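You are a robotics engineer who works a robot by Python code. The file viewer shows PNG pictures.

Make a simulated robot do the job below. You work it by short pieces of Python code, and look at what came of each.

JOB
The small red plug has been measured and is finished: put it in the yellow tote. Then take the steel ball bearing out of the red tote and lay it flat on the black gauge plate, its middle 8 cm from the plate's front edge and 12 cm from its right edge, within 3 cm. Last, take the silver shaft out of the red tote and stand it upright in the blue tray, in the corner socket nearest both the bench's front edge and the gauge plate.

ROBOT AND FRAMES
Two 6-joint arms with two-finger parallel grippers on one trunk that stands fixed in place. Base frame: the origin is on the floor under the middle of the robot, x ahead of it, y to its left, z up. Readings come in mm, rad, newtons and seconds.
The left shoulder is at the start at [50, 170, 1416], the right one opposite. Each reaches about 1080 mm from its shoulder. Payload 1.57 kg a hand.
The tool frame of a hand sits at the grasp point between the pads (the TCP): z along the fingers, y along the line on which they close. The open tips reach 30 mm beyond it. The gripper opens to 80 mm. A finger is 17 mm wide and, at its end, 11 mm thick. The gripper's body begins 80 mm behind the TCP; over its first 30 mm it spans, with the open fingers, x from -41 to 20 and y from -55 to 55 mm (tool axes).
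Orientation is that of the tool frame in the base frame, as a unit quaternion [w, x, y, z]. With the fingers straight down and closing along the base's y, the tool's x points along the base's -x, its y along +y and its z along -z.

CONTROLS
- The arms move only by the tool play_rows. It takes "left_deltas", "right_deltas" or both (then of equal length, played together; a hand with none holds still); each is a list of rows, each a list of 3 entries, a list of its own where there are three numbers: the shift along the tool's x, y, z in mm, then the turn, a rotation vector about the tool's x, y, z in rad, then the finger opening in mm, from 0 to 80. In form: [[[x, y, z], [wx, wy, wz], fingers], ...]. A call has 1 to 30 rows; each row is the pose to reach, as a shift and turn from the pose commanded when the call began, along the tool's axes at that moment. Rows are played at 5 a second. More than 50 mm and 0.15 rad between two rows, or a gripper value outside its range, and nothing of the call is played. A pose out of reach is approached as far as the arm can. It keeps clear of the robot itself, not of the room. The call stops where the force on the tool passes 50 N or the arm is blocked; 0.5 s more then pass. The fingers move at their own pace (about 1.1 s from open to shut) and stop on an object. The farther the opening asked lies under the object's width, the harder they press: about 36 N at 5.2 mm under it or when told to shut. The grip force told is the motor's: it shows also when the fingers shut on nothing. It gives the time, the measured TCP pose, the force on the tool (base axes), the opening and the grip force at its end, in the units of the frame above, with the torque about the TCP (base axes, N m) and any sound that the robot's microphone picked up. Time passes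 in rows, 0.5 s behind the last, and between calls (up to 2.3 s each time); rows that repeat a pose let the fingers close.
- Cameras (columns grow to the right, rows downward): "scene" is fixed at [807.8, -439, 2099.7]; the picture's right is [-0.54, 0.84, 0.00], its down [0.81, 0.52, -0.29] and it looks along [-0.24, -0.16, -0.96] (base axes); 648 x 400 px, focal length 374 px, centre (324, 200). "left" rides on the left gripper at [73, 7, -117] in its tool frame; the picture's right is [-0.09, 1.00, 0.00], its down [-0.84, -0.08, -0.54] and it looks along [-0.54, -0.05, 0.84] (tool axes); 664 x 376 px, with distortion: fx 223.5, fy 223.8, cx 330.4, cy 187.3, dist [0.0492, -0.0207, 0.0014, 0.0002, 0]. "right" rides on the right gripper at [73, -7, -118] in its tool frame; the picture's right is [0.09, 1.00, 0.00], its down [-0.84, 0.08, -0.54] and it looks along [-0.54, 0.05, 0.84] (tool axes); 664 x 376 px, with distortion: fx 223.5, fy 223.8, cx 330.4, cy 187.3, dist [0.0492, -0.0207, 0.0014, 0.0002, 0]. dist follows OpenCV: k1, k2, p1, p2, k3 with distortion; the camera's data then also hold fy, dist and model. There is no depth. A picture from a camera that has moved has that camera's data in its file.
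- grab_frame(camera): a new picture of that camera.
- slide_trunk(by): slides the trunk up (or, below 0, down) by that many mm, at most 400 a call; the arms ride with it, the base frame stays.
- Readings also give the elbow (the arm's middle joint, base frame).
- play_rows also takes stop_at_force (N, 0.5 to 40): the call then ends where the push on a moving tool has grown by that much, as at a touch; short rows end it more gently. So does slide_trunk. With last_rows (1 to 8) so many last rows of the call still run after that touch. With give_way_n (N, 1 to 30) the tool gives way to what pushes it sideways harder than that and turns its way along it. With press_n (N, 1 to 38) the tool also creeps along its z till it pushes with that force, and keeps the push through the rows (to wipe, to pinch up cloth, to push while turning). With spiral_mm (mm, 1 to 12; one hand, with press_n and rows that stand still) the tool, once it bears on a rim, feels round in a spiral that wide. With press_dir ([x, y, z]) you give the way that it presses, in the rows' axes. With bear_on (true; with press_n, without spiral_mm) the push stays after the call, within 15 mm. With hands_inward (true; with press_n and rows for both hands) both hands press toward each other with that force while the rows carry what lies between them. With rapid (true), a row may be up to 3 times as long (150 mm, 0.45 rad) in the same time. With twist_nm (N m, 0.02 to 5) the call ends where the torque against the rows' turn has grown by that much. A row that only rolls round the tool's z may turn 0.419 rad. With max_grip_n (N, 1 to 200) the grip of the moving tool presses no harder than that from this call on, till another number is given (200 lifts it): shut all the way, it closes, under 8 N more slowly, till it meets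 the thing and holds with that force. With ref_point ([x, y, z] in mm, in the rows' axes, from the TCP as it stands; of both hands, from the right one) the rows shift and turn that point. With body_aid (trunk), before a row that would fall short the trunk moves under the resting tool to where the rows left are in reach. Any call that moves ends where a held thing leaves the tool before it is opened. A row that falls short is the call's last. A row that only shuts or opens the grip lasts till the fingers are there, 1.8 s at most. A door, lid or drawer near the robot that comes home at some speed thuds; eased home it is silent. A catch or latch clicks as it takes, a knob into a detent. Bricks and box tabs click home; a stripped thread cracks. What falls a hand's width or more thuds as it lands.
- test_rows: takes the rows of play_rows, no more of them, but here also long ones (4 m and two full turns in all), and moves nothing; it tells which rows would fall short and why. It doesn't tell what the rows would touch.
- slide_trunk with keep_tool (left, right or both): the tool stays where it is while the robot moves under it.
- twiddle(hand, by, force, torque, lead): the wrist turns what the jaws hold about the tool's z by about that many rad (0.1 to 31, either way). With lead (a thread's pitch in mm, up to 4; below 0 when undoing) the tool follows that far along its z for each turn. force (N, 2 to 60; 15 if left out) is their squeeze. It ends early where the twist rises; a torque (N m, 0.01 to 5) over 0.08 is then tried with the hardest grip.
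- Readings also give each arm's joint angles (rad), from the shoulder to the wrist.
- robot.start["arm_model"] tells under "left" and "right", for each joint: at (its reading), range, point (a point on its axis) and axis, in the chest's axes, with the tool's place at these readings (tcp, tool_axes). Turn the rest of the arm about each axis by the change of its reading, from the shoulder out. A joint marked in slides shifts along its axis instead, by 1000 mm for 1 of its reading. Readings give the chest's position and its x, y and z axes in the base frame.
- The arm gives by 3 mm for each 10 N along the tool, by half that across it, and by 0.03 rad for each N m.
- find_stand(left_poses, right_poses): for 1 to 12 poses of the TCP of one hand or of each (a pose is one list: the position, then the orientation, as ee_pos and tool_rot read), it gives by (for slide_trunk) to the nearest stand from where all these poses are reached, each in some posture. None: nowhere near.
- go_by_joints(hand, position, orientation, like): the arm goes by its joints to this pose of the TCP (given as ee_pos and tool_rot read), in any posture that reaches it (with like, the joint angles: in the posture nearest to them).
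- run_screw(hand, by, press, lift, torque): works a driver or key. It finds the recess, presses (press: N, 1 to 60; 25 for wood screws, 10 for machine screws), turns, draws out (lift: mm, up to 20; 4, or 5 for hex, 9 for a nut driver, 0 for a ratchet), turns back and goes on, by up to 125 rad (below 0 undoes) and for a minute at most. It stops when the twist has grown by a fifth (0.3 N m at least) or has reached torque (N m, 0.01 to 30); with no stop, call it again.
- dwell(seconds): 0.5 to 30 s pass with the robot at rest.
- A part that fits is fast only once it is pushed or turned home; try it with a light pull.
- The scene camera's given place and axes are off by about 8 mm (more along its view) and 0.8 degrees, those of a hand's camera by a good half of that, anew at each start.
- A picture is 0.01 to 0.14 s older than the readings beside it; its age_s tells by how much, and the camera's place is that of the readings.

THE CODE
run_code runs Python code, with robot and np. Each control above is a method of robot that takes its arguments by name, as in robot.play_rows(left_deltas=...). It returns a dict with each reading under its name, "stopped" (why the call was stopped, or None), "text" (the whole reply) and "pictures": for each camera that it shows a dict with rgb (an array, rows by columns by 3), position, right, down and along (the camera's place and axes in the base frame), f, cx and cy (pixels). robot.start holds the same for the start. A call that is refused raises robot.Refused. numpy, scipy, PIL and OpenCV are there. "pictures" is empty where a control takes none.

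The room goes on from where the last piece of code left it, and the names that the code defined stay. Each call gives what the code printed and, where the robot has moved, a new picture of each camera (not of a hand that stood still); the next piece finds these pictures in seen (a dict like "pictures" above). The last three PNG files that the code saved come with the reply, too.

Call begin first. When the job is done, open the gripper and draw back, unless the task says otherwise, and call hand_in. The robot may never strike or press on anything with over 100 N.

Request:
begin()

```text
The code runs in /workdir/runs/start0.
t: 0.0
left_ee_pos: [771.2, -25.4, 1194.1]
left_tool_rot: [0.001, 0.0, 1.0, -0.001]
left_ft_force: [-0.7, 0.0, 0.6]
left_wrist_torque: [-0.01, -0.03, 0.01]
left_grip_width: 79.9
left_gripper_force: 0.1
left_joint angles: [-0.264, 0.0, 0.171, 0.176, 0.0, -1.569, 0.264]
left_elbow: [674.6, 1.1, 1413.5]
right_ee_pos: [417.0, -602.9, 1194.8]
right_tool_rot: [0.0, 0.0, 1.0, 0.0]
right_ft_force: [0.1, 0.2, -0.4]
right_wrist_torque: [0.0, 0.01, 0.0]
right_grip_width: 80.3
right_gripper_force: 0.1
right_joint angles: [0.867, 0.0, 0.084, 0.084, 0.0, -1.571, -0.869]
right_elbow: [352.9, -525.2, 1416.1]
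trunk travel left (down, up): [-921.0, 49.0]
chest position: [-0.7, -1.6, 1415.4]
chest axes: [[1.0, 0.0004, -0.0004], [-0.0004, 1.0, 0.0009], [0.0004, -0.0009, 1.0]]
at 0 s; pictures: scene, right, left
```

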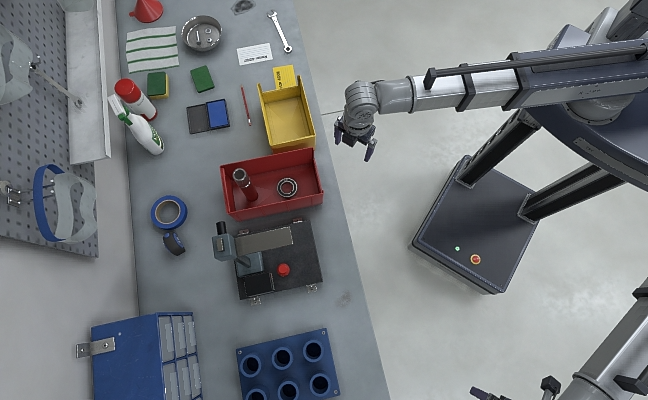

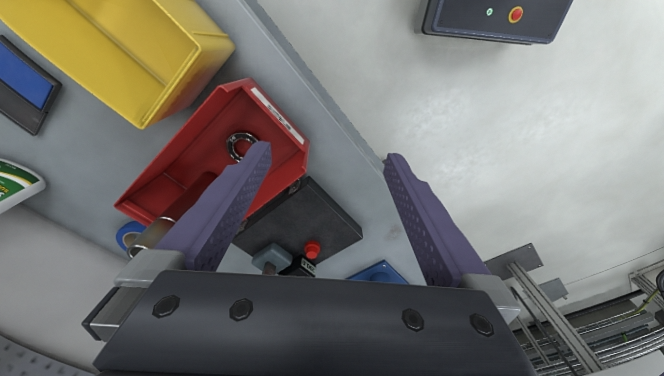

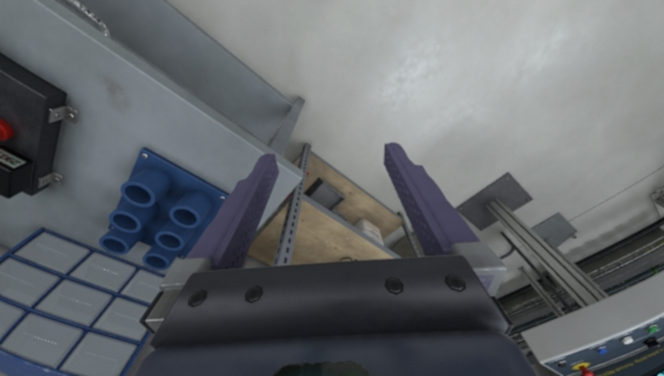

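```python
import numpy as np, cv2, json
from PIL import Image
s=robot.start
for k,v in s.items():
    if k!='pictures': print(k, v if k!='text' else '')
for c,p in s['pictures'].items():
    print(c,{k:(v if k!='rgb' else v.shape) for k,v in p.items()})
def save(rgb,name,box=None,scale=3):
    im=Image.fromarray(np.asarray(rgb).astype(np.uint8))
    if box: im=im.crop(box)
    im=im.resize((int(im.width*scale),int(im.height*scale)),Image.LANCZOS); im.save(name)
save(s['pictures']['scene']['rgb'],'a.png',(130,40,400,400),4)
save(s['pictures']['right']['rgb'],'b.png',None,2)
save(s['pictures']['left']['rgb'],'c.png',None,2)
```

```text
stopped None
text 
t 0.0
left_ee_pos [771.2, -25.4, 1194.1]
left_tool_rot [0.001, 0.0, 1.0, -0.001]
left_ft_force [-0.7, 0.0, 0.6]
left_wrist_torque [-0.01, -0.03, 0.01]
left_grip_width 79.9
left_gripper_force 0.1
left_joint angles [-0.264, 0.0, 0.171, 0.176, 0.0, -1.569, 0.264]
left_elbow [674.6, 1.1, 1413.5]
right_ee_pos [417.0, -602.9, 1194.8]
right_tool_rot [0.0, 0.0, 1.0, 0.0]
right_ft_force [0.1, 0.2, -0.4]
right_wrist_torque [0.0, 0.01, 0.0]
right_grip_width 80.3
right_gripper_force 0.1
right_joint angles [0.867, 0.0, 0.084, 0.084, 0.0, -1.571, -0.869]
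right_elbow [352.9, -525.2, 1416.1]
trunk travel left (down, up) [-921.0, 49.0]
chest position [-0.7, -1.6, 1415.4]
chest axes [[1.0, 0.0004, -0.0004], [-0.0004, 1.0, 0.0009], [0.0004, -0.0009, 1.0]]
arm_model {'left': {'at': [-0.2632, 0.0, 0.17052, 0.17593, 0.00017, -1.5694, 0.26337], 'range': [[-1.8675, 1.8675], [0.0, 0.0], [0.0, 0.24435], [0.0, 0.24435], [-2.86234, 2.86234], [-2.00713, 2.00713], [-3.00197, 3.00197]], 'point': [[49.4, 171.1, -109.4], [49.4, 171.2, 0.6], [484.4, 54.0, 0.8], [673.5, 3.1, 1.0], [673.5, 3.1, 1.0], [770.0, -22.9, 1.0], [770.2, -23.0, -64.0]], 'axis': [[-0.0004, 0.0009, 1.0], [0.0, 0.0, 0.0], [0.9656, -0.2601, 0.0006], [0.9656, -0.2601, 0.0006], [-0.9656, 0.2601, -0.0006], [-0.2601, -0.9656, 0.001], [-0.0017, 0.0015, 1.0]], 'slides': [False, False, True, True, False, False, False], 'tcp': [770.4, -23.2, -219.0], 'tool_axes': [[-1.0, -0.0002, -0.0017], [-0.0002, 1.0, -0.0015], [0.0017, -0.0015, -1.0]]}, 'right': {'at': [0.86813, 0.0, 0.08308, 0.08308, 0.0, -1.5708, -0.86865], 'range': [[-1.8675, 1.8675], [0.0, 0.0], [0.0, 0.24435], [0.0, 0.24435], [-2.86234, 2.86234], [-2.00713, 2.00713], [-3.00197, 3.00197]], 'point': [[49.4, -168.9, -109.2], [49.4, -168.8, 0.8], [284.1, -445.9, 1.2], [350.7, -524.6, 1.3], [350.7, -524.6, 1.3], [415.3, -600.9, 1.4], [415.4, -601.0, -63.6]], 'axis': [[0.0004, -0.0009, -1.0], [0.0, 0.0, 0.0], [0.6462, -0.7632, 0.0009], [0.6462, -0.7632, 0.0009], [0.6462, -0.7632, 0.0009], [-0.7632, -0.6462, 0.0003], [0.0004, -0.0009, -1.0]], 'slides': [False, False, True, True, False, False, False], 'tcp': [415.4, -601.1, -218.6], 'tool_axes': [[-1.0, -0.0004, -0.0004], [-0.0004, 1.0, -0.0009], [0.0004, -0.0009, -1.0]]}}
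scene {'position': array([ 807.8, -439. , 2099.7]), 'right': array([-0.5417,  0.8406,  0.    ]), 'down': array([ 0.8053,  0.519 , -0.2868]), 'along': array([-0.2411, -0.1554, -0.958 ]), 'f': 373.7, 'cx': 324.0, 'cy': 200.0, 'age_s': 0.087, 'rgb': (400, 648, 3)}
right {'position': array([ 343.7, -610.6, 1312. ]), 'right': array([-9.300e-02,  9.957e-01,  1.000e-04]), 'down': array([0.8372, 0.0782, 0.5413]), 'along': array([ 0.539 ,  0.0504, -0.8408]), 'f': 223.5, 'cx': 330.4, 'cy': 187.3, 'fy': 223.8, 'dist': array([ 0.0492, -0.0207,  0.0014,  0.0002,  0.    ]), 'model': 'radial', 'age_s': 0.088, 'rgb': (376, 664, 3)}
left {'position': array([ 697.6,  -18.5, 1312.8]), 'right': array([0.0924, 0.9957, 0.0018]), 'down': array([ 0.8362, -0.0785,  0.5428]), 'along': array([ 0.5407, -0.0486, -0.8398]), 'f': 223.5, 'cx': 330.4, 'cy': 187.3, 'fy': 223.8, 'dist': array([ 0.0492, -0.0207,  0.0014,  0.0002,  0.    ]), 'model': 'radial', 'age_s': 0.098, 'rgb': (376, 664, 3)}
at 0 s; pictures: a.png, b.png, c.png
```

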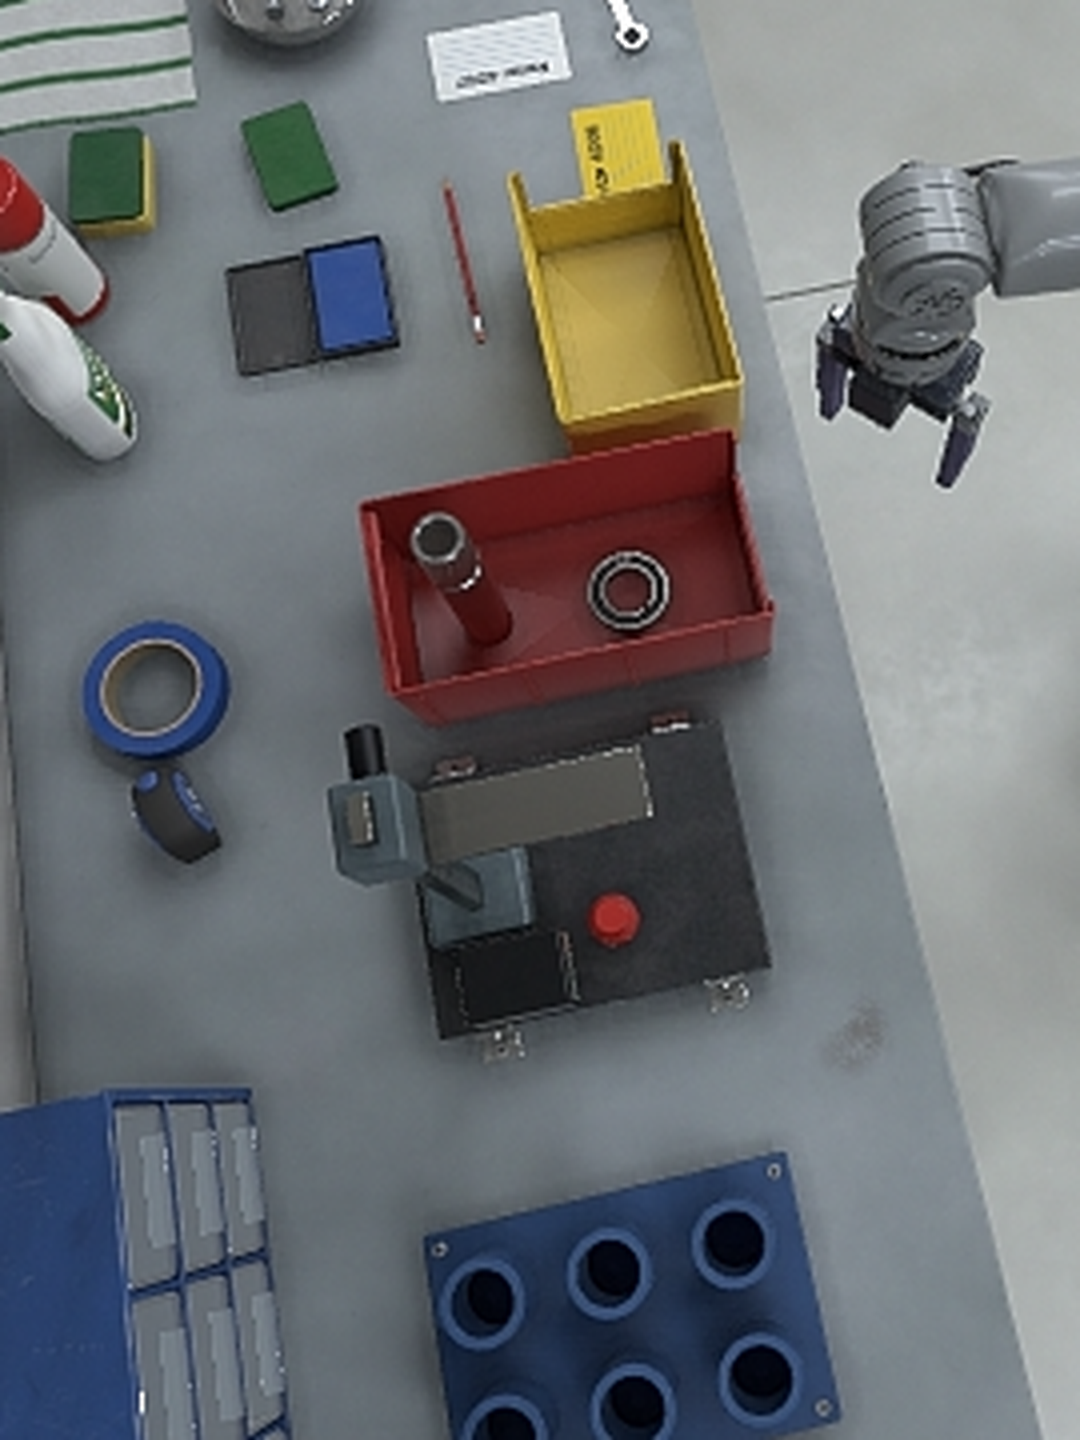

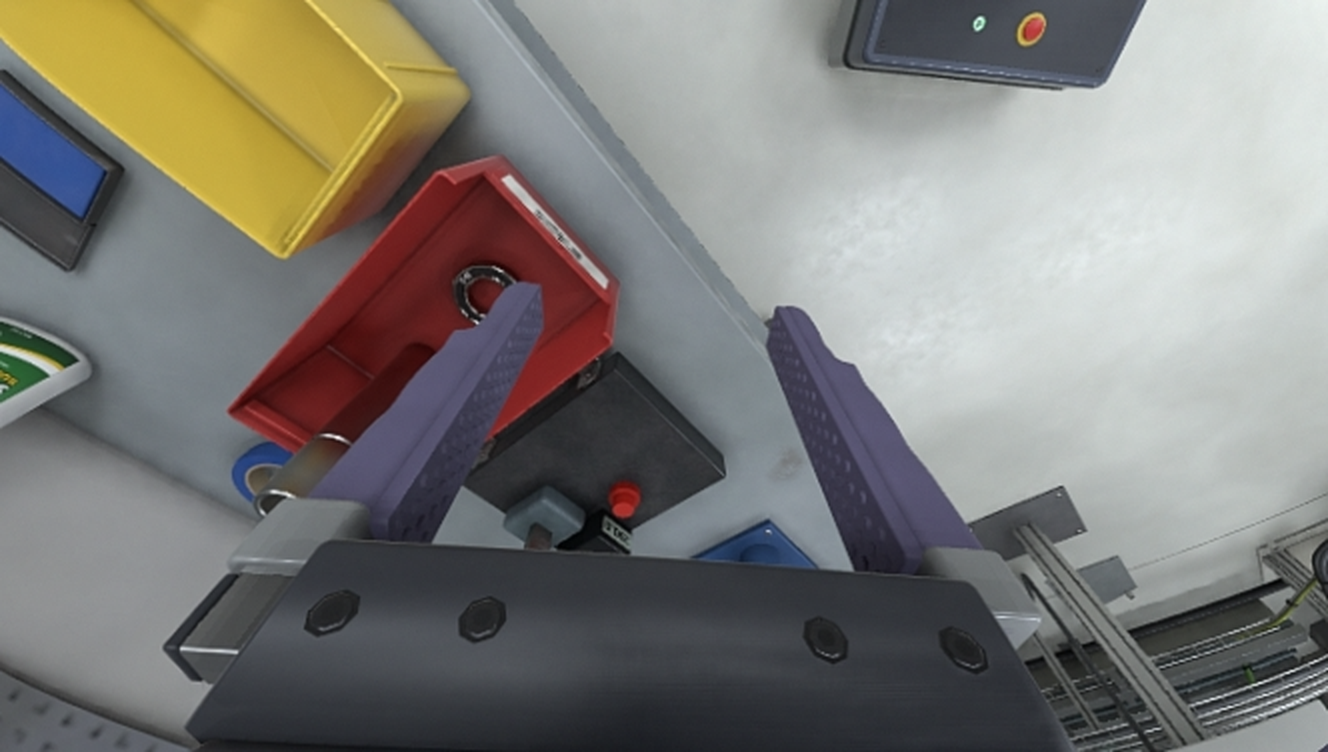

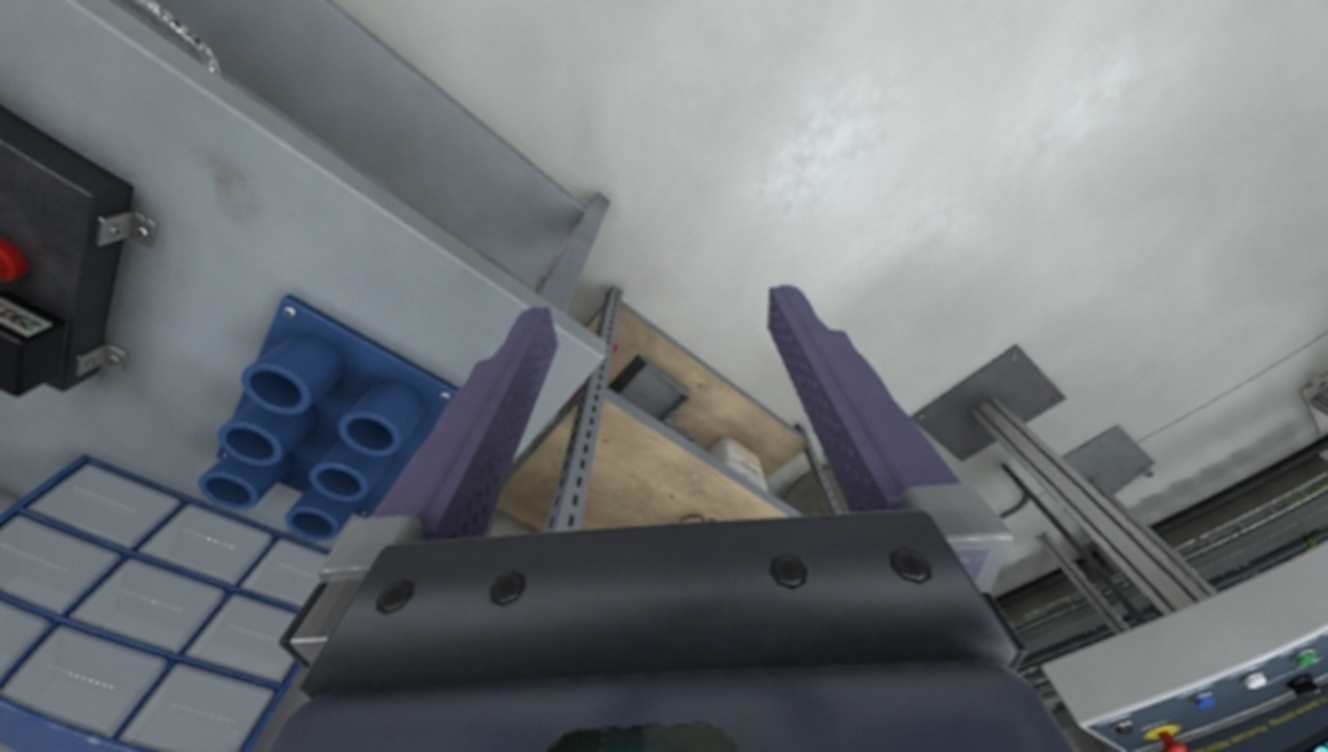

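```python
from scipy.spatial.transform import Rotation as Rot
P0=s['pictures']
def ray(p,u,v):
    f=p['f']; fy=p.get('fy',f) or f
    if p.get('dist') is not None:
        K=np.array([[f,0,p['cx']],[0,fy,p['cy']],[0,0,1.]])
        x,y=cv2.undistortPointsIter(np.array([[[u,v]]],float),K,np.array(p['dist'],float),None,None,(3,100,1e-9))[0,0]
    else: x,y=(u-p['cx'])/f,(v-p['cy'])/fy
    d=x*np.array(p['right'])+y*np.array(p['down'])+np.array(p['along'])
    return np.array(p['position'],float),d/np.linalg.norm(d)
def onz(p,u,v,z):
    o,d=ray(p,u,v); return o+d*(z-o[2])/d[2]
def proj(p,X):
    X=np.atleast_2d(np.array(X,float))-np.array(p['position'])
    c=np.stack([X@p['right'],X@p['down'],X@p['along']],1)
    f=p['f']; fy=p.get('fy',f) or f
    K=np.array([[f,0,p['cx']],[0,fy,p['cy']],[0,0,1.]])
    D=np.array(p['dist'],float) if p.get('dist') is not None else np.zeros(5)
    return cv2.projectPoints(c,np.zeros(3),np.zeros(3),K,D)[0][:,0]
def tri(obs):
    A=np.zeros((3,3));b=np.zeros(3);rs=[]
    for p,u,v in obs:
        o,d=ray(p,u,v);M=np.eye(3)-np.outer(d,d);A+=M;b+=M@o;rs.append((o,d))
    X=np.linalg.solve(A,b)
    return X.round(1),[round(float(np.linalg.norm(np.cross(X-o,d))),1) for o,d in rs]
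S,R_,L_=P0['scene'],P0['right'],P0['left']
def sc(x,y): return (S,130+x/4,40+y/4)
print('plug',tri([sc(613,917),(R_,312,248),(L_,0,130)]))
print('plate corner front-left',tri([sc(770,966),(R_,362,237),(L_,49,100)]))
print('plate corner front-right',tri([sc(718,719),(R_,306,178)]))
print('tray corner',tri([sc(786,1152),(R_,384,260),(L_,144,148)]))
print('tray screw',tri([sc(774,1170),(R_,384,265.5),(L_,145,156)]))
print('bearing',tri([sc(629,590),(R_,244,147)]))
print('shaft top',tri([sc(437,536),(R_,137,252)]))
print('socket',tri([sc(732,1243),(L_,138,194)]))
print('yellow corner',tri([sc(562,422),(R_,142,128)]),tri([sc(742,381),(R_,200,47)]))
print('red corner',tri([sc(362,503),(R_,115,205)]))
```

```text
plug (array([ 772.2, -614.7,  923.3]), [2.5, 3.0, 2.5])
plate corner front-left (array([ 736.5, -493.6,  912.5]), [2.8, 2.1, 1.6])
plate corner front-right (array([ 589. , -638.5,  899.7]), [1.5, 1.5])
tray corner (array([ 845.2, -408.2,  884.5]), [2.2, 3.2, 1.4])
tray screw (array([ 859.7, -408.1,  892.2]), [0.6, 1.8, 1.3])
bearing (array([ 534.1, -764.9,  891.7]), [0.6, 0.6])
shaft top (array([ 618.5, -853.9, 1089.6]), [3.4, 3.4])
socket (array([ 913.1, -408.4,  949.7]), [1.6, 1.6])
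yellow corner (array([ 470.3, -861.1, 1000.1]), [0.4, 0.4]) (array([ 364.1, -757.8, 1006.1]), [0.4, 0.4])
red corner (array([ 613.1, -953.6,  999.6]), [0.0, 0.0])
at 0 s; pictures: none, as the robot has not moved
```

```python
R0=np.diag([-1.,1,-1])
def RT(yaw,tilt=0,roll=0):
    # yaw deg (forward dir), tilt deg (fingers from down toward forward), roll about tool z
    return Rot.from_euler('z',yaw,degrees=True).as_matrix()@Rot.from_euler('y',-tilt,degrees=True).as_matrix()@R0@Rot.from_euler('z',roll,degrees=True).as_matrix()
def q2R(q): return Rot.from_quat([q[1],q[2],q[3],q[0]]).as_matrix()
def R2q(R):
    q=Rot.from_matrix(R).as_quat(); return [float(q[3]),float(q[0]),float(q[1]),float(q[2])]
last=s
cmd={h:[np.array(s[h+'_ee_pos'],float),q2R(s[h+'_tool_rot']),80.] for h in ('left','right')}
def sync(h,r=None):
    r=r or last
    cmd[h][0]=np.array(r[h+'_ee_pos'],float);cmd[h][1]=q2R(r[h+'_tool_rot'])
def mkrows(h,p,R=None,g=None,step=30,astep=0.1,hold=0):
    p0,Rc,g0=cmd[h]; R=Rc if R is None else R; g=g0 if g is None else g
    d=Rc.T@(np.array(p,float)-p0); w=Rot.from_matrix(Rc.T@R).as_rotvec()
    n=max(1,int(np.ceil(max(np.linalg.norm(d)/step,np.linalg.norm(w)/astep))))
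    rows=[[(d*i/n).tolist(),(w*i/n).tolist(),float(g)] for i in range(1,n+1)]
    return rows+[rows[-1]]*hold
def rep(r,h):
    print('t',r['t'],'stop',r['stopped'],'| pos',r[h+'_ee_pos'],'rot',r[h+'_tool_rot'],'F',r[h+'_ft_force'],'T',r[h+'_wrist_torque'],'w',r[h+'_grip_width'],'gf',r[h+'_gripper_force'],'| j',r[h+'_joint angles'],'chest',r['chest position'][2])
    for l in r['text'].split('\n'):
        if ':' not in l or any(k in l.lower() for k in('sound','short','heard','microphone')): 
            if l.strip(): print('   >',l)
def move(h,p=None,R=None,g=None,step=30,astep=0.1,hold=0,quiet=False,**kw):
    global last
    p=cmd[h][0].copy() if p is None else np.array(p,float); R=cmd[h][1].copy() if R is None else R
    while True:
        rows=mkrows(h,p,R,g,step,astep,hold)
        part=rows[:30]
        r=robot.play_rows(**{h+'_deltas':part},**kw); last=r
        p0,Rc,_=cmd[h]
        cmd[h]=[p0+Rc@np.array(part[-1][0]),Rc@Rot.from_rotvec(part[-1][1]).as_matrix(),part[-1][2]]
        err=np.linalg.norm(cmd[h][0]-np.array(r[h+'_ee_pos']))
        if r['stopped'] or err>6:
            print('!! stopped/short; err',round(err,1)); sync(h); break
        if len(rows)<=30: break
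    if not quiet: rep(r,h)
    return r
def test(h,p,R):
    p0,Rc,g0=cmd[h]
    rows=mkrows(h,p,R,None,45,0.14)[:30]
    r=robot.test_rows(**{h+'_deltas':rows}); print(r['text'])
def trunk(by,**kw):
    global last
    r=robot.slide_trunk(by=by,**kw); last=r
    for h in cmd: sync(h)
    rep(r,'right'); return r
def snap(c='right'):
    return robot.grab_frame(camera=c)['pictures'][c]
test('right',[520,-480,1230],RT(-45,20))
r=move('right',[520,-480,1230],RT(-45,20))
print(r['text'])
A1=snap()
save(A1['rgb'],'a.png',None,2)
```

```text
right hand would fall short: row 1, 2, 3, 4, 5, 6, 7 (row 1: the arm can't take that pose from this posture; short by 18.0 mm and 0.087 rad; no clear posture reaches the last pose from here; it does with the tool turned by [0.0, -0.262, 0.07] rad about the base axes; with body_aid the robot looks for a place from which the rows are in reach)
!! stopped/short; err 155.2
t 0.8 stop None | pos [422.7, -596.1, 1196.1] rot [0.008, 0.022, 1.0, -0.004] F [0.4, 0.5, -0.5] T [-0.01, -0.01, -0.03] w 80.3 gf 0.2 | j [0.855, 0.0, 0.08, 0.08, 0.005, -1.553, -0.81] chest 1415.4
   > right hand out of reach, approached as far as the arm can: row 1 (row 1: the arm can't take that pose from this posture; short by 9.0 mm and 0.052 rad)
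t: 0.8
left_ee_pos: [771.1, -25.7, 1194.1]
left_tool_rot: [0.0, 0.0, 1.0, 0.0]
left_ft_force: [-0.5, 0.5, 0.3]
left_wrist_torque: [0.03, 0.0, -0.02]
left_grip_width: 79.9
left_gripper_force: 0.1
left_joint angles: [-0.264, 0.0, 0.171, 0.176, 0.0, -1.571, 0.264]
left_elbow: [674.6, 1.1, 1413.5]
right_ee_pos: [422.7, -596.1, 1196.1]
right_tool_rot: [0.008, 0.022, 1.0, -0.004]
right_ft_force: [0.4, 0.5, -0.5]
right_wrist_torque: [-0.01, -0.01, -0.03]
right_grip_width: 80.3
right_gripper_force: 0.2
right_joint angles: [0.855, 0.0, 0.08, 0.08, 0.005, -1.553, -0.81]
right_elbow: [353.2, -517.6, 1418.2]
right hand out of reach, approached as far as the arm can: row 1 (row 1: the arm can't take that pose from this posture; short by 9.0 mm and 0.052 rad)
right joints allow a turn about the tool's z of: [3.665, -2.094]
trunk travel left (down, up): [-921.0, 49.0]
chest position: [-0.7, -1.6, 1415.4]
chest axes: [[1.0, -0.0001, -0.0004], [0.0001, 1.0, 0.0009], [0.0004, -0.0009, 1.0]]
at 1 s; pictures: scene, right, a.png
```

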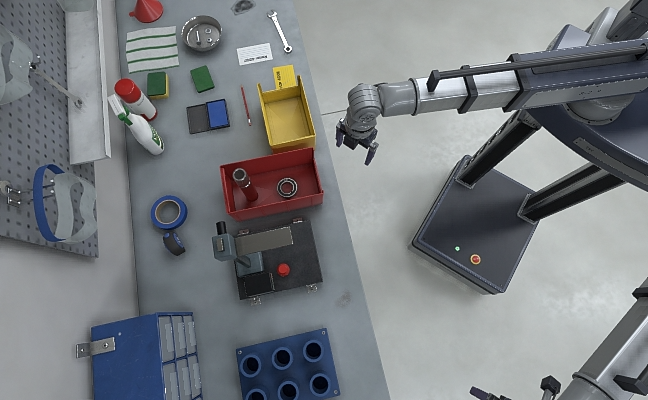

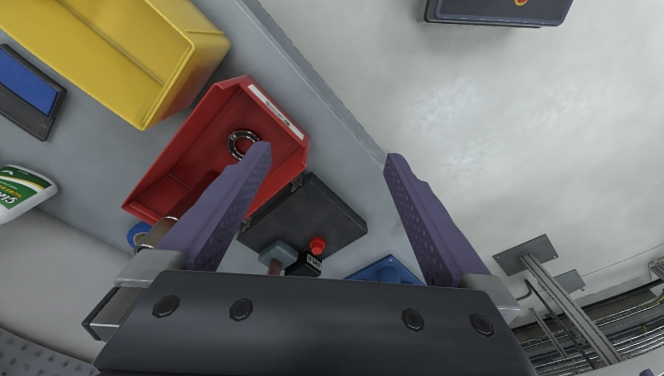

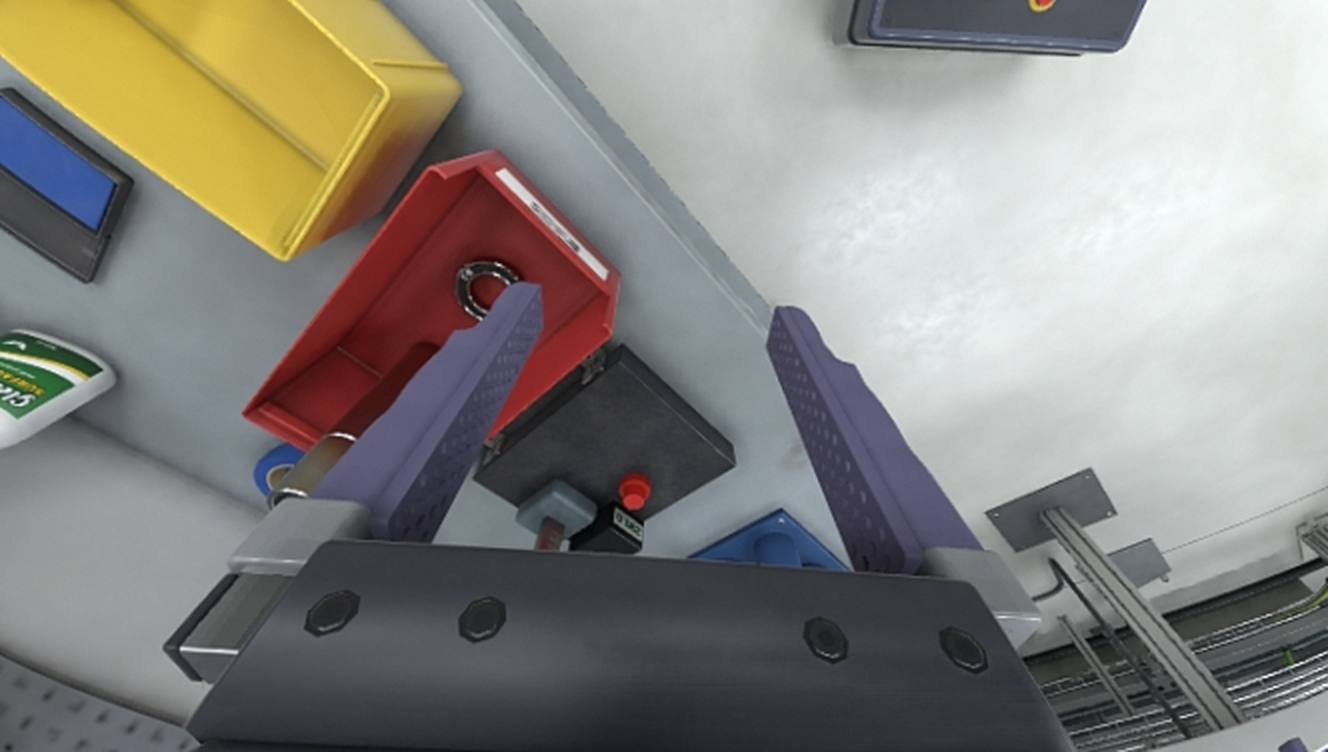

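```python
p0,Rc,_=cmd['right']
def t1(name,p,R):
    rows=mkrows('right',p,R,None,20,0.08)[:30]
    r=robot.test_rows(right_deltas=rows); print(name,len(rows),'->',r['text'])
t1('down',p0+[0,0,-60],Rc)
t1('down5',p0+[0,0,-5],Rc)
t1('up',p0+[0,0,20],Rc)
t1('flat',p0+[80,60,0],Rc)
t1('yaw',p0,Rot.from_euler('z',-40,degrees=True).as_matrix()@Rc)
print(p0-Rc[:,2]*220, Rc)
```

```text
down 3 -> right hand would fall short: row 1, 2, 3 (row 1: the arm can't take that pose from this posture; short by 20.0 mm and 0.0 rad; no clear posture reaches the last pose from here; with body_aid the robot looks for a place from which the rows are in reach)
down5 1 -> right hand would fall short: row 1 (row 1: the arm can't take that pose from this posture; short by 5.0 mm and 0.0 rad; no clear posture reaches the last pose from here; with body_aid the robot looks for a place from which the rows are in reach)
up 1 -> right hand would fall short: row 1 (row 1: the arm can't take that pose from this posture; short by 20.0 mm and 0.0 rad; no clear posture reaches the last pose from here; with body_aid the robot looks for a place from which the rows are in reach)
flat 5 -> every row is in reach
yaw 9 -> every row is in reach
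[ 419.22068234 -594.26359573 1416.06481984] [[-0.99890462  0.04403916  0.01581508]
 [ 0.04391123  0.99900056 -0.00834729]
 [-0.01616688 -0.00764369 -0.99984009]]
at 1 s; pictures: scene
```

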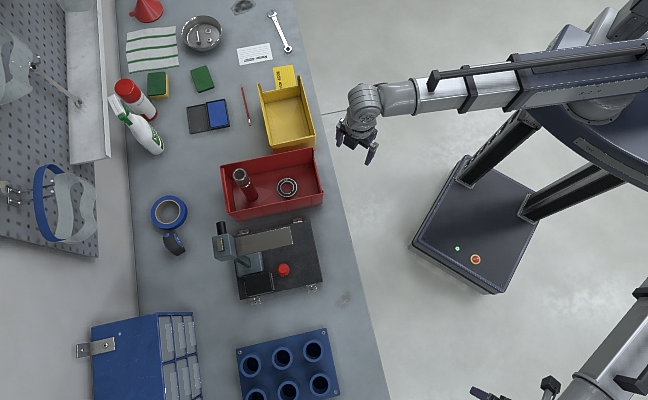

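```python
LW=220.
def zw(h): 
    return cmd[h][0][2]-LW*cmd[h][1][2,2]
def mkrows(h,p,R=None,g=None,step=30,astep=0.1,hold=0):
    p0,Rc,g0=cmd[h]; R=Rc if R is None else R; g=g0 if g is None else g
    dxy=np.array(p[:2],float)-p0[:2]; w=Rot.from_matrix(Rc.T@R).as_rotvec(); z=zw(h)
    n=max(1,int(np.ceil(max(np.linalg.norm(dxy)/step,np.linalg.norm(w)/astep))))
    rows=[]
    for i in range(1,n+1):
        Ri=Rc@Rot.from_rotvec(w*i/n).as_matrix()
        pi=np.array([*(p0[:2]+dxy*i/n),z+LW*Ri[2,2]])
        rows.append([(Rc.T@(pi-p0)).tolist(),(w*i/n).tolist(),float(g)])
    return rows+[rows[-1]]*hold
def test(h,p,R):
    rows=mkrows(h,p,R,None,45,0.14)[:30]
    r=robot.test_rows(**{h+'_deltas':rows}); print('test:',r['text']); return 'every row is in reach' in r['text']
if test('right',[520,-480],RT(-45,30)):
    r=move('right',[520,-480],RT(-45,30))
    print(cmd['right'][0])
    A1=snap()
    save(A1['rgb'],'a.png',None,2)
```

```text
test: every row is in reach
t 3.1 stop None | pos [518.9, -479.7, 1224.4] rot [0.239, 0.372, 0.892, -0.098] F [0.0, -0.8, -0.5] T [0.01, -0.02, -0.03] w 80.3 gf 0.0 | j [0.534, 0.0, 0.028, 0.028, -0.141, -1.065, 0.29] chest 1415.4
[ 520.         -480.         1225.53923101]
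at 3 s; pictures: scene, right, a.png
```

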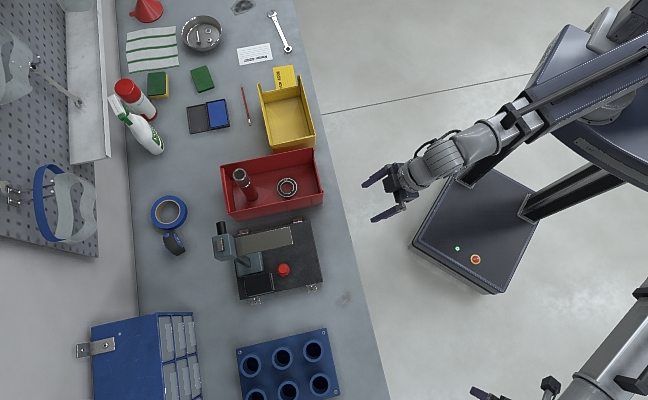

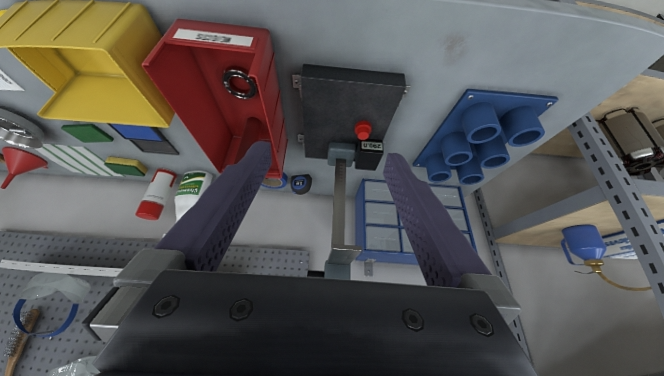

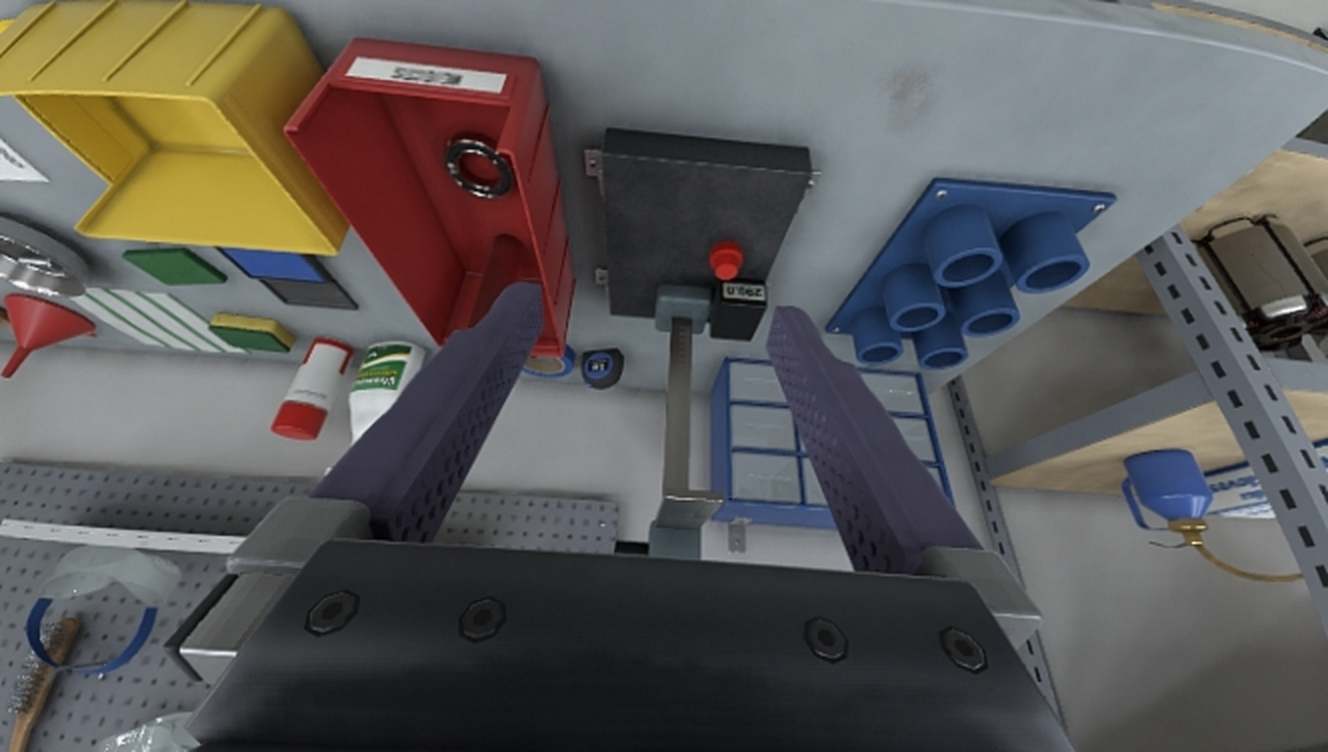

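```python
S1=seen['scene']
save(A1['rgb'],'a.png',(280,50,420,290),6)
save(S1['rgb'],'b.png',(200,205,335,315),9)
```

```text
at 3 s; pictures: a.png, b.png
```

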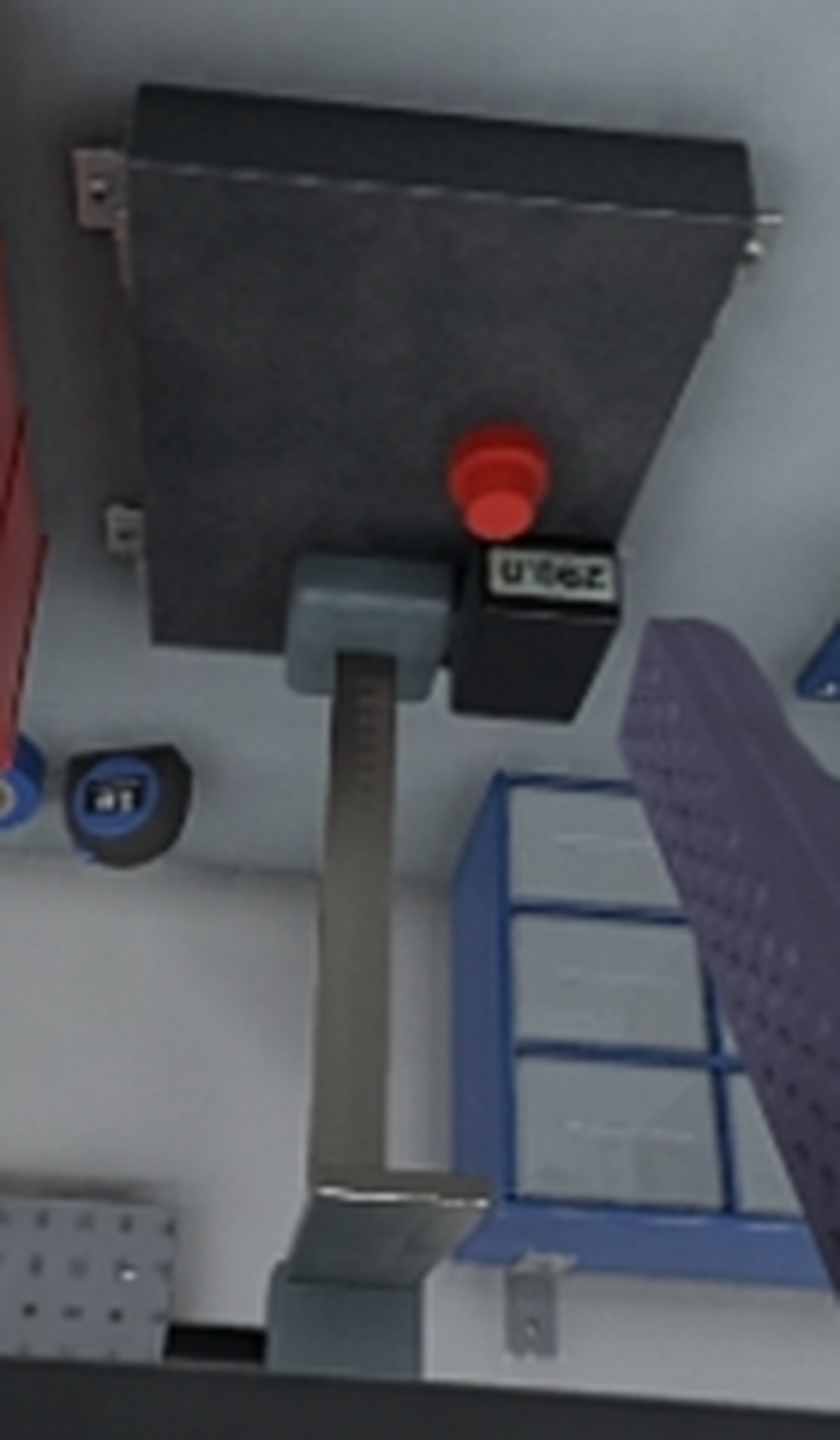

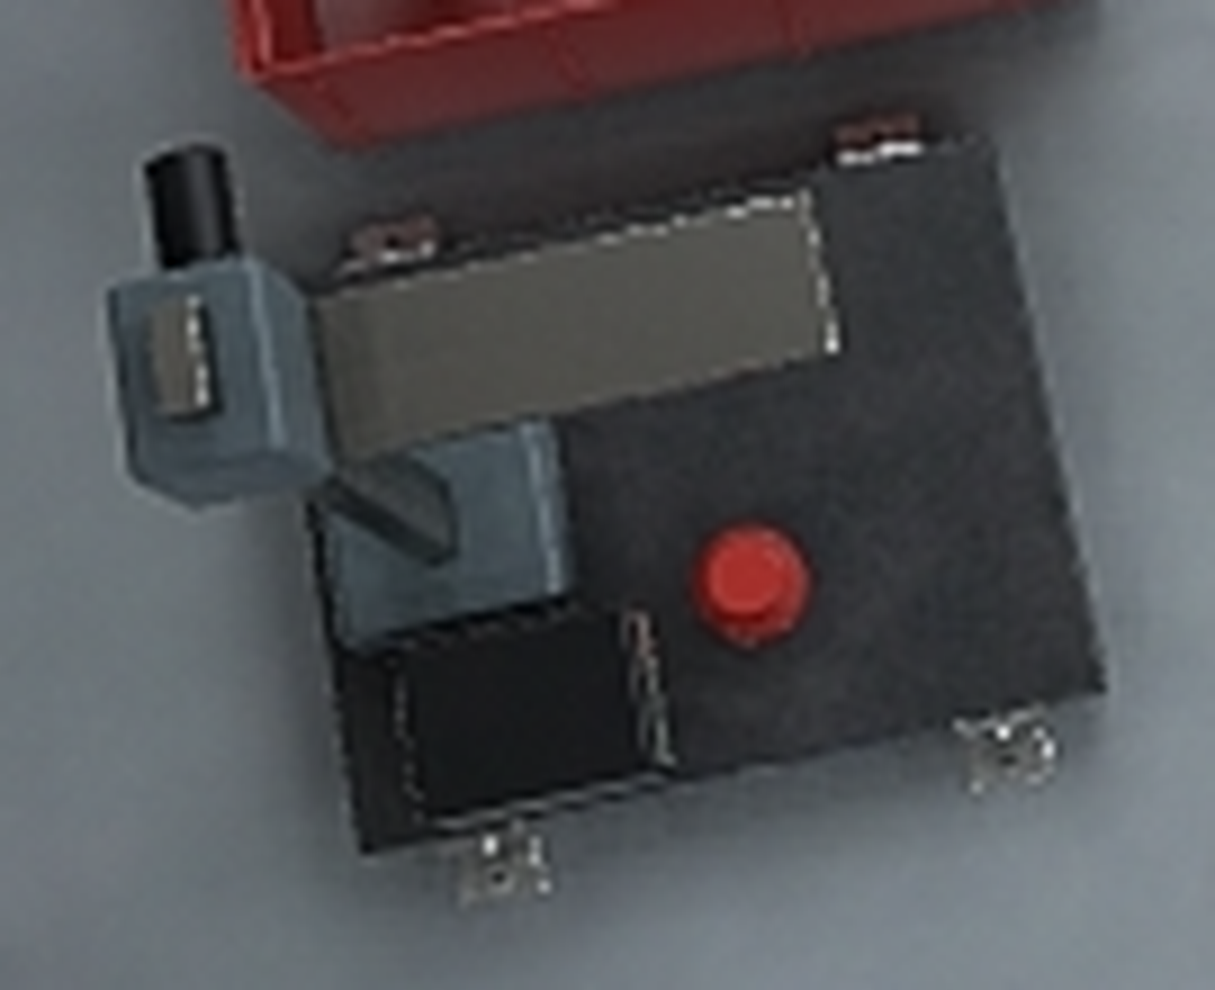

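```python
def a1(x,y): return (A1,280+x/6-.5,50+y/6-.5)
def s1(x,y): return (S1,200+x/9-.5,205+y/9-.5)
pts={'FL':[a1(755,218),s1(1105,690)],'FR':[a1(128,162),s1(995,138)],'BR':[a1(152,643),s1(255,290)],
'plugtop':[a1(498,514),s1(742,580)],'jawR':[a1(318,1190),s1(808,197)],'jawL':[a1(488,1200),s1(835,350)],
'jawRb':[a1(288,1278),s1(315,298)],'disp':[a1(618,612),s1(662,770)],'dispR':[a1(482,606),s1(630,615)]}
W={}
for k,o in pts.items():
    X,e=tri(o);W[k]=X;print(k,X,e)
d=W['FL']-W['FR'];print(np.degrees(np.arctan2(d[1],d[0])),np.linalg.norm(d))
d=W['BR']-W['FR'];print(np.degrees(np.arctan2(d[1],d[0])),np.linalg.norm(d))
```

```text
FL [ 733.9 -493.   916.6] [0.0, 0.0]
FR [ 592.5 -631.2  921.4] [0.7, 0.7]
BR [ 781.9 -823.7  911.5] [2.1, 2.1]
plugtop [ 771.9 -614.7  946.1] [0.3, 0.3]
jawR [ 686.4 -617.4 1216.3] [0.8, 0.8]
jawL [ 716.9 -587.9 1216.1] [0.5, 0.5]
jawRb [ 780.8 -711.2 1217. ] [0.1, 0.1]
disp [ 837.4 -600.2  959.7] [0.4, 0.4]
dispR [ 801.2 -639.4  960. ] [1.8, 1.8]
44.34428294069161 197.77825967481868
-45.46507728605458 270.2343797520959
at 3 s; pictures: none, as the robot has not moved
```

```python
O=np.array([592.,-632.,0]); YB=-45.6
ea=np.array([np.cos(np.radians(YB+90)),np.sin(np.radians(YB+90)),0]); eb=np.array([np.cos(np.radians(YB)),np.sin(np.radians(YB)),0])
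def B(a,b,z=0): return O+a*ea+b*eb+np.array([0,0,z])
def toB(X): 
    X=np.array(X,float); return np.array([(X-O)@ea,(X-O)@eb,X[2]]).round(1)
for k in W: print(k,toB(W[k]))
print('bearing',toB([534,-765,892]),'shaft',toB([618,-854,1090]),'socket',toB([913,-408,950]),'yel',toB([470,-861,1000]),toB([364,-758,1006]),'tcp',toB(cmd['right'][0]))
if test('right',B(-140,60),RT(YB,0)):
    move('right',B(-140,60),RT(YB,0)); A2=snap(); save(A2['rgb'],'a.png',None,2)
if test('right',B(-330,90),RT(YB,0)):
    move('right',B(-330,90),RT(YB,0)); A3=snap(); save(A3['rgb'],'b.png',None,2)
```

```text
FL [198.6  -0.  916.6]
FR [ 9.000e-01 -2.000e-01  9.214e+02]
BR [  1.6 269.8 911.5]
plugtop [140.6 113.5 946.1]
jawR [  77.7   55.6 1216.3]
jawL [ 120.1   55.9 1216.1]
jawRb [  79.5  188.7 1217. ]
disp [197.6 149.  959.7]
dispR [144.3 151.7 960. ]
bearing [-134.5   54.4  892. ] shaft [-136.7  176.8 1090. ] socket [386.1  64.6 950. ] yel [-247.4   78.3 1000. ] [-251.1  -69.5 1006. ] tcp [  54.9 -159.  1225.5]
test: every row is in reach
t 5.7 stop None | pos [534.6, -773.0, 1193.8] rot [0.004, 0.386, 0.923, 0.001] F [1.1, 0.3, -1.0] T [-0.01, -0.02, -0.02] w 80.3 gf 0.2 | j [0.895, 0.0, 0.185, 0.185, 0.005, -1.566, -0.105] chest 1415.4
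test: every row is in reach
t 7.5 stop None | pos [418.6, -926.1, 1194.2] rot [0.002, 0.386, 0.923, 0.0] F [-0.2, 1.1, 0.3] T [0.01, -0.02, 0.0] w 80.3 gf 0.0 | j [1.119, 0.0, 0.22, 0.22, 0.003, -1.567, -0.326] chest 1415.8
at 8 s; pictures: scene, right, a.png, b.png
```

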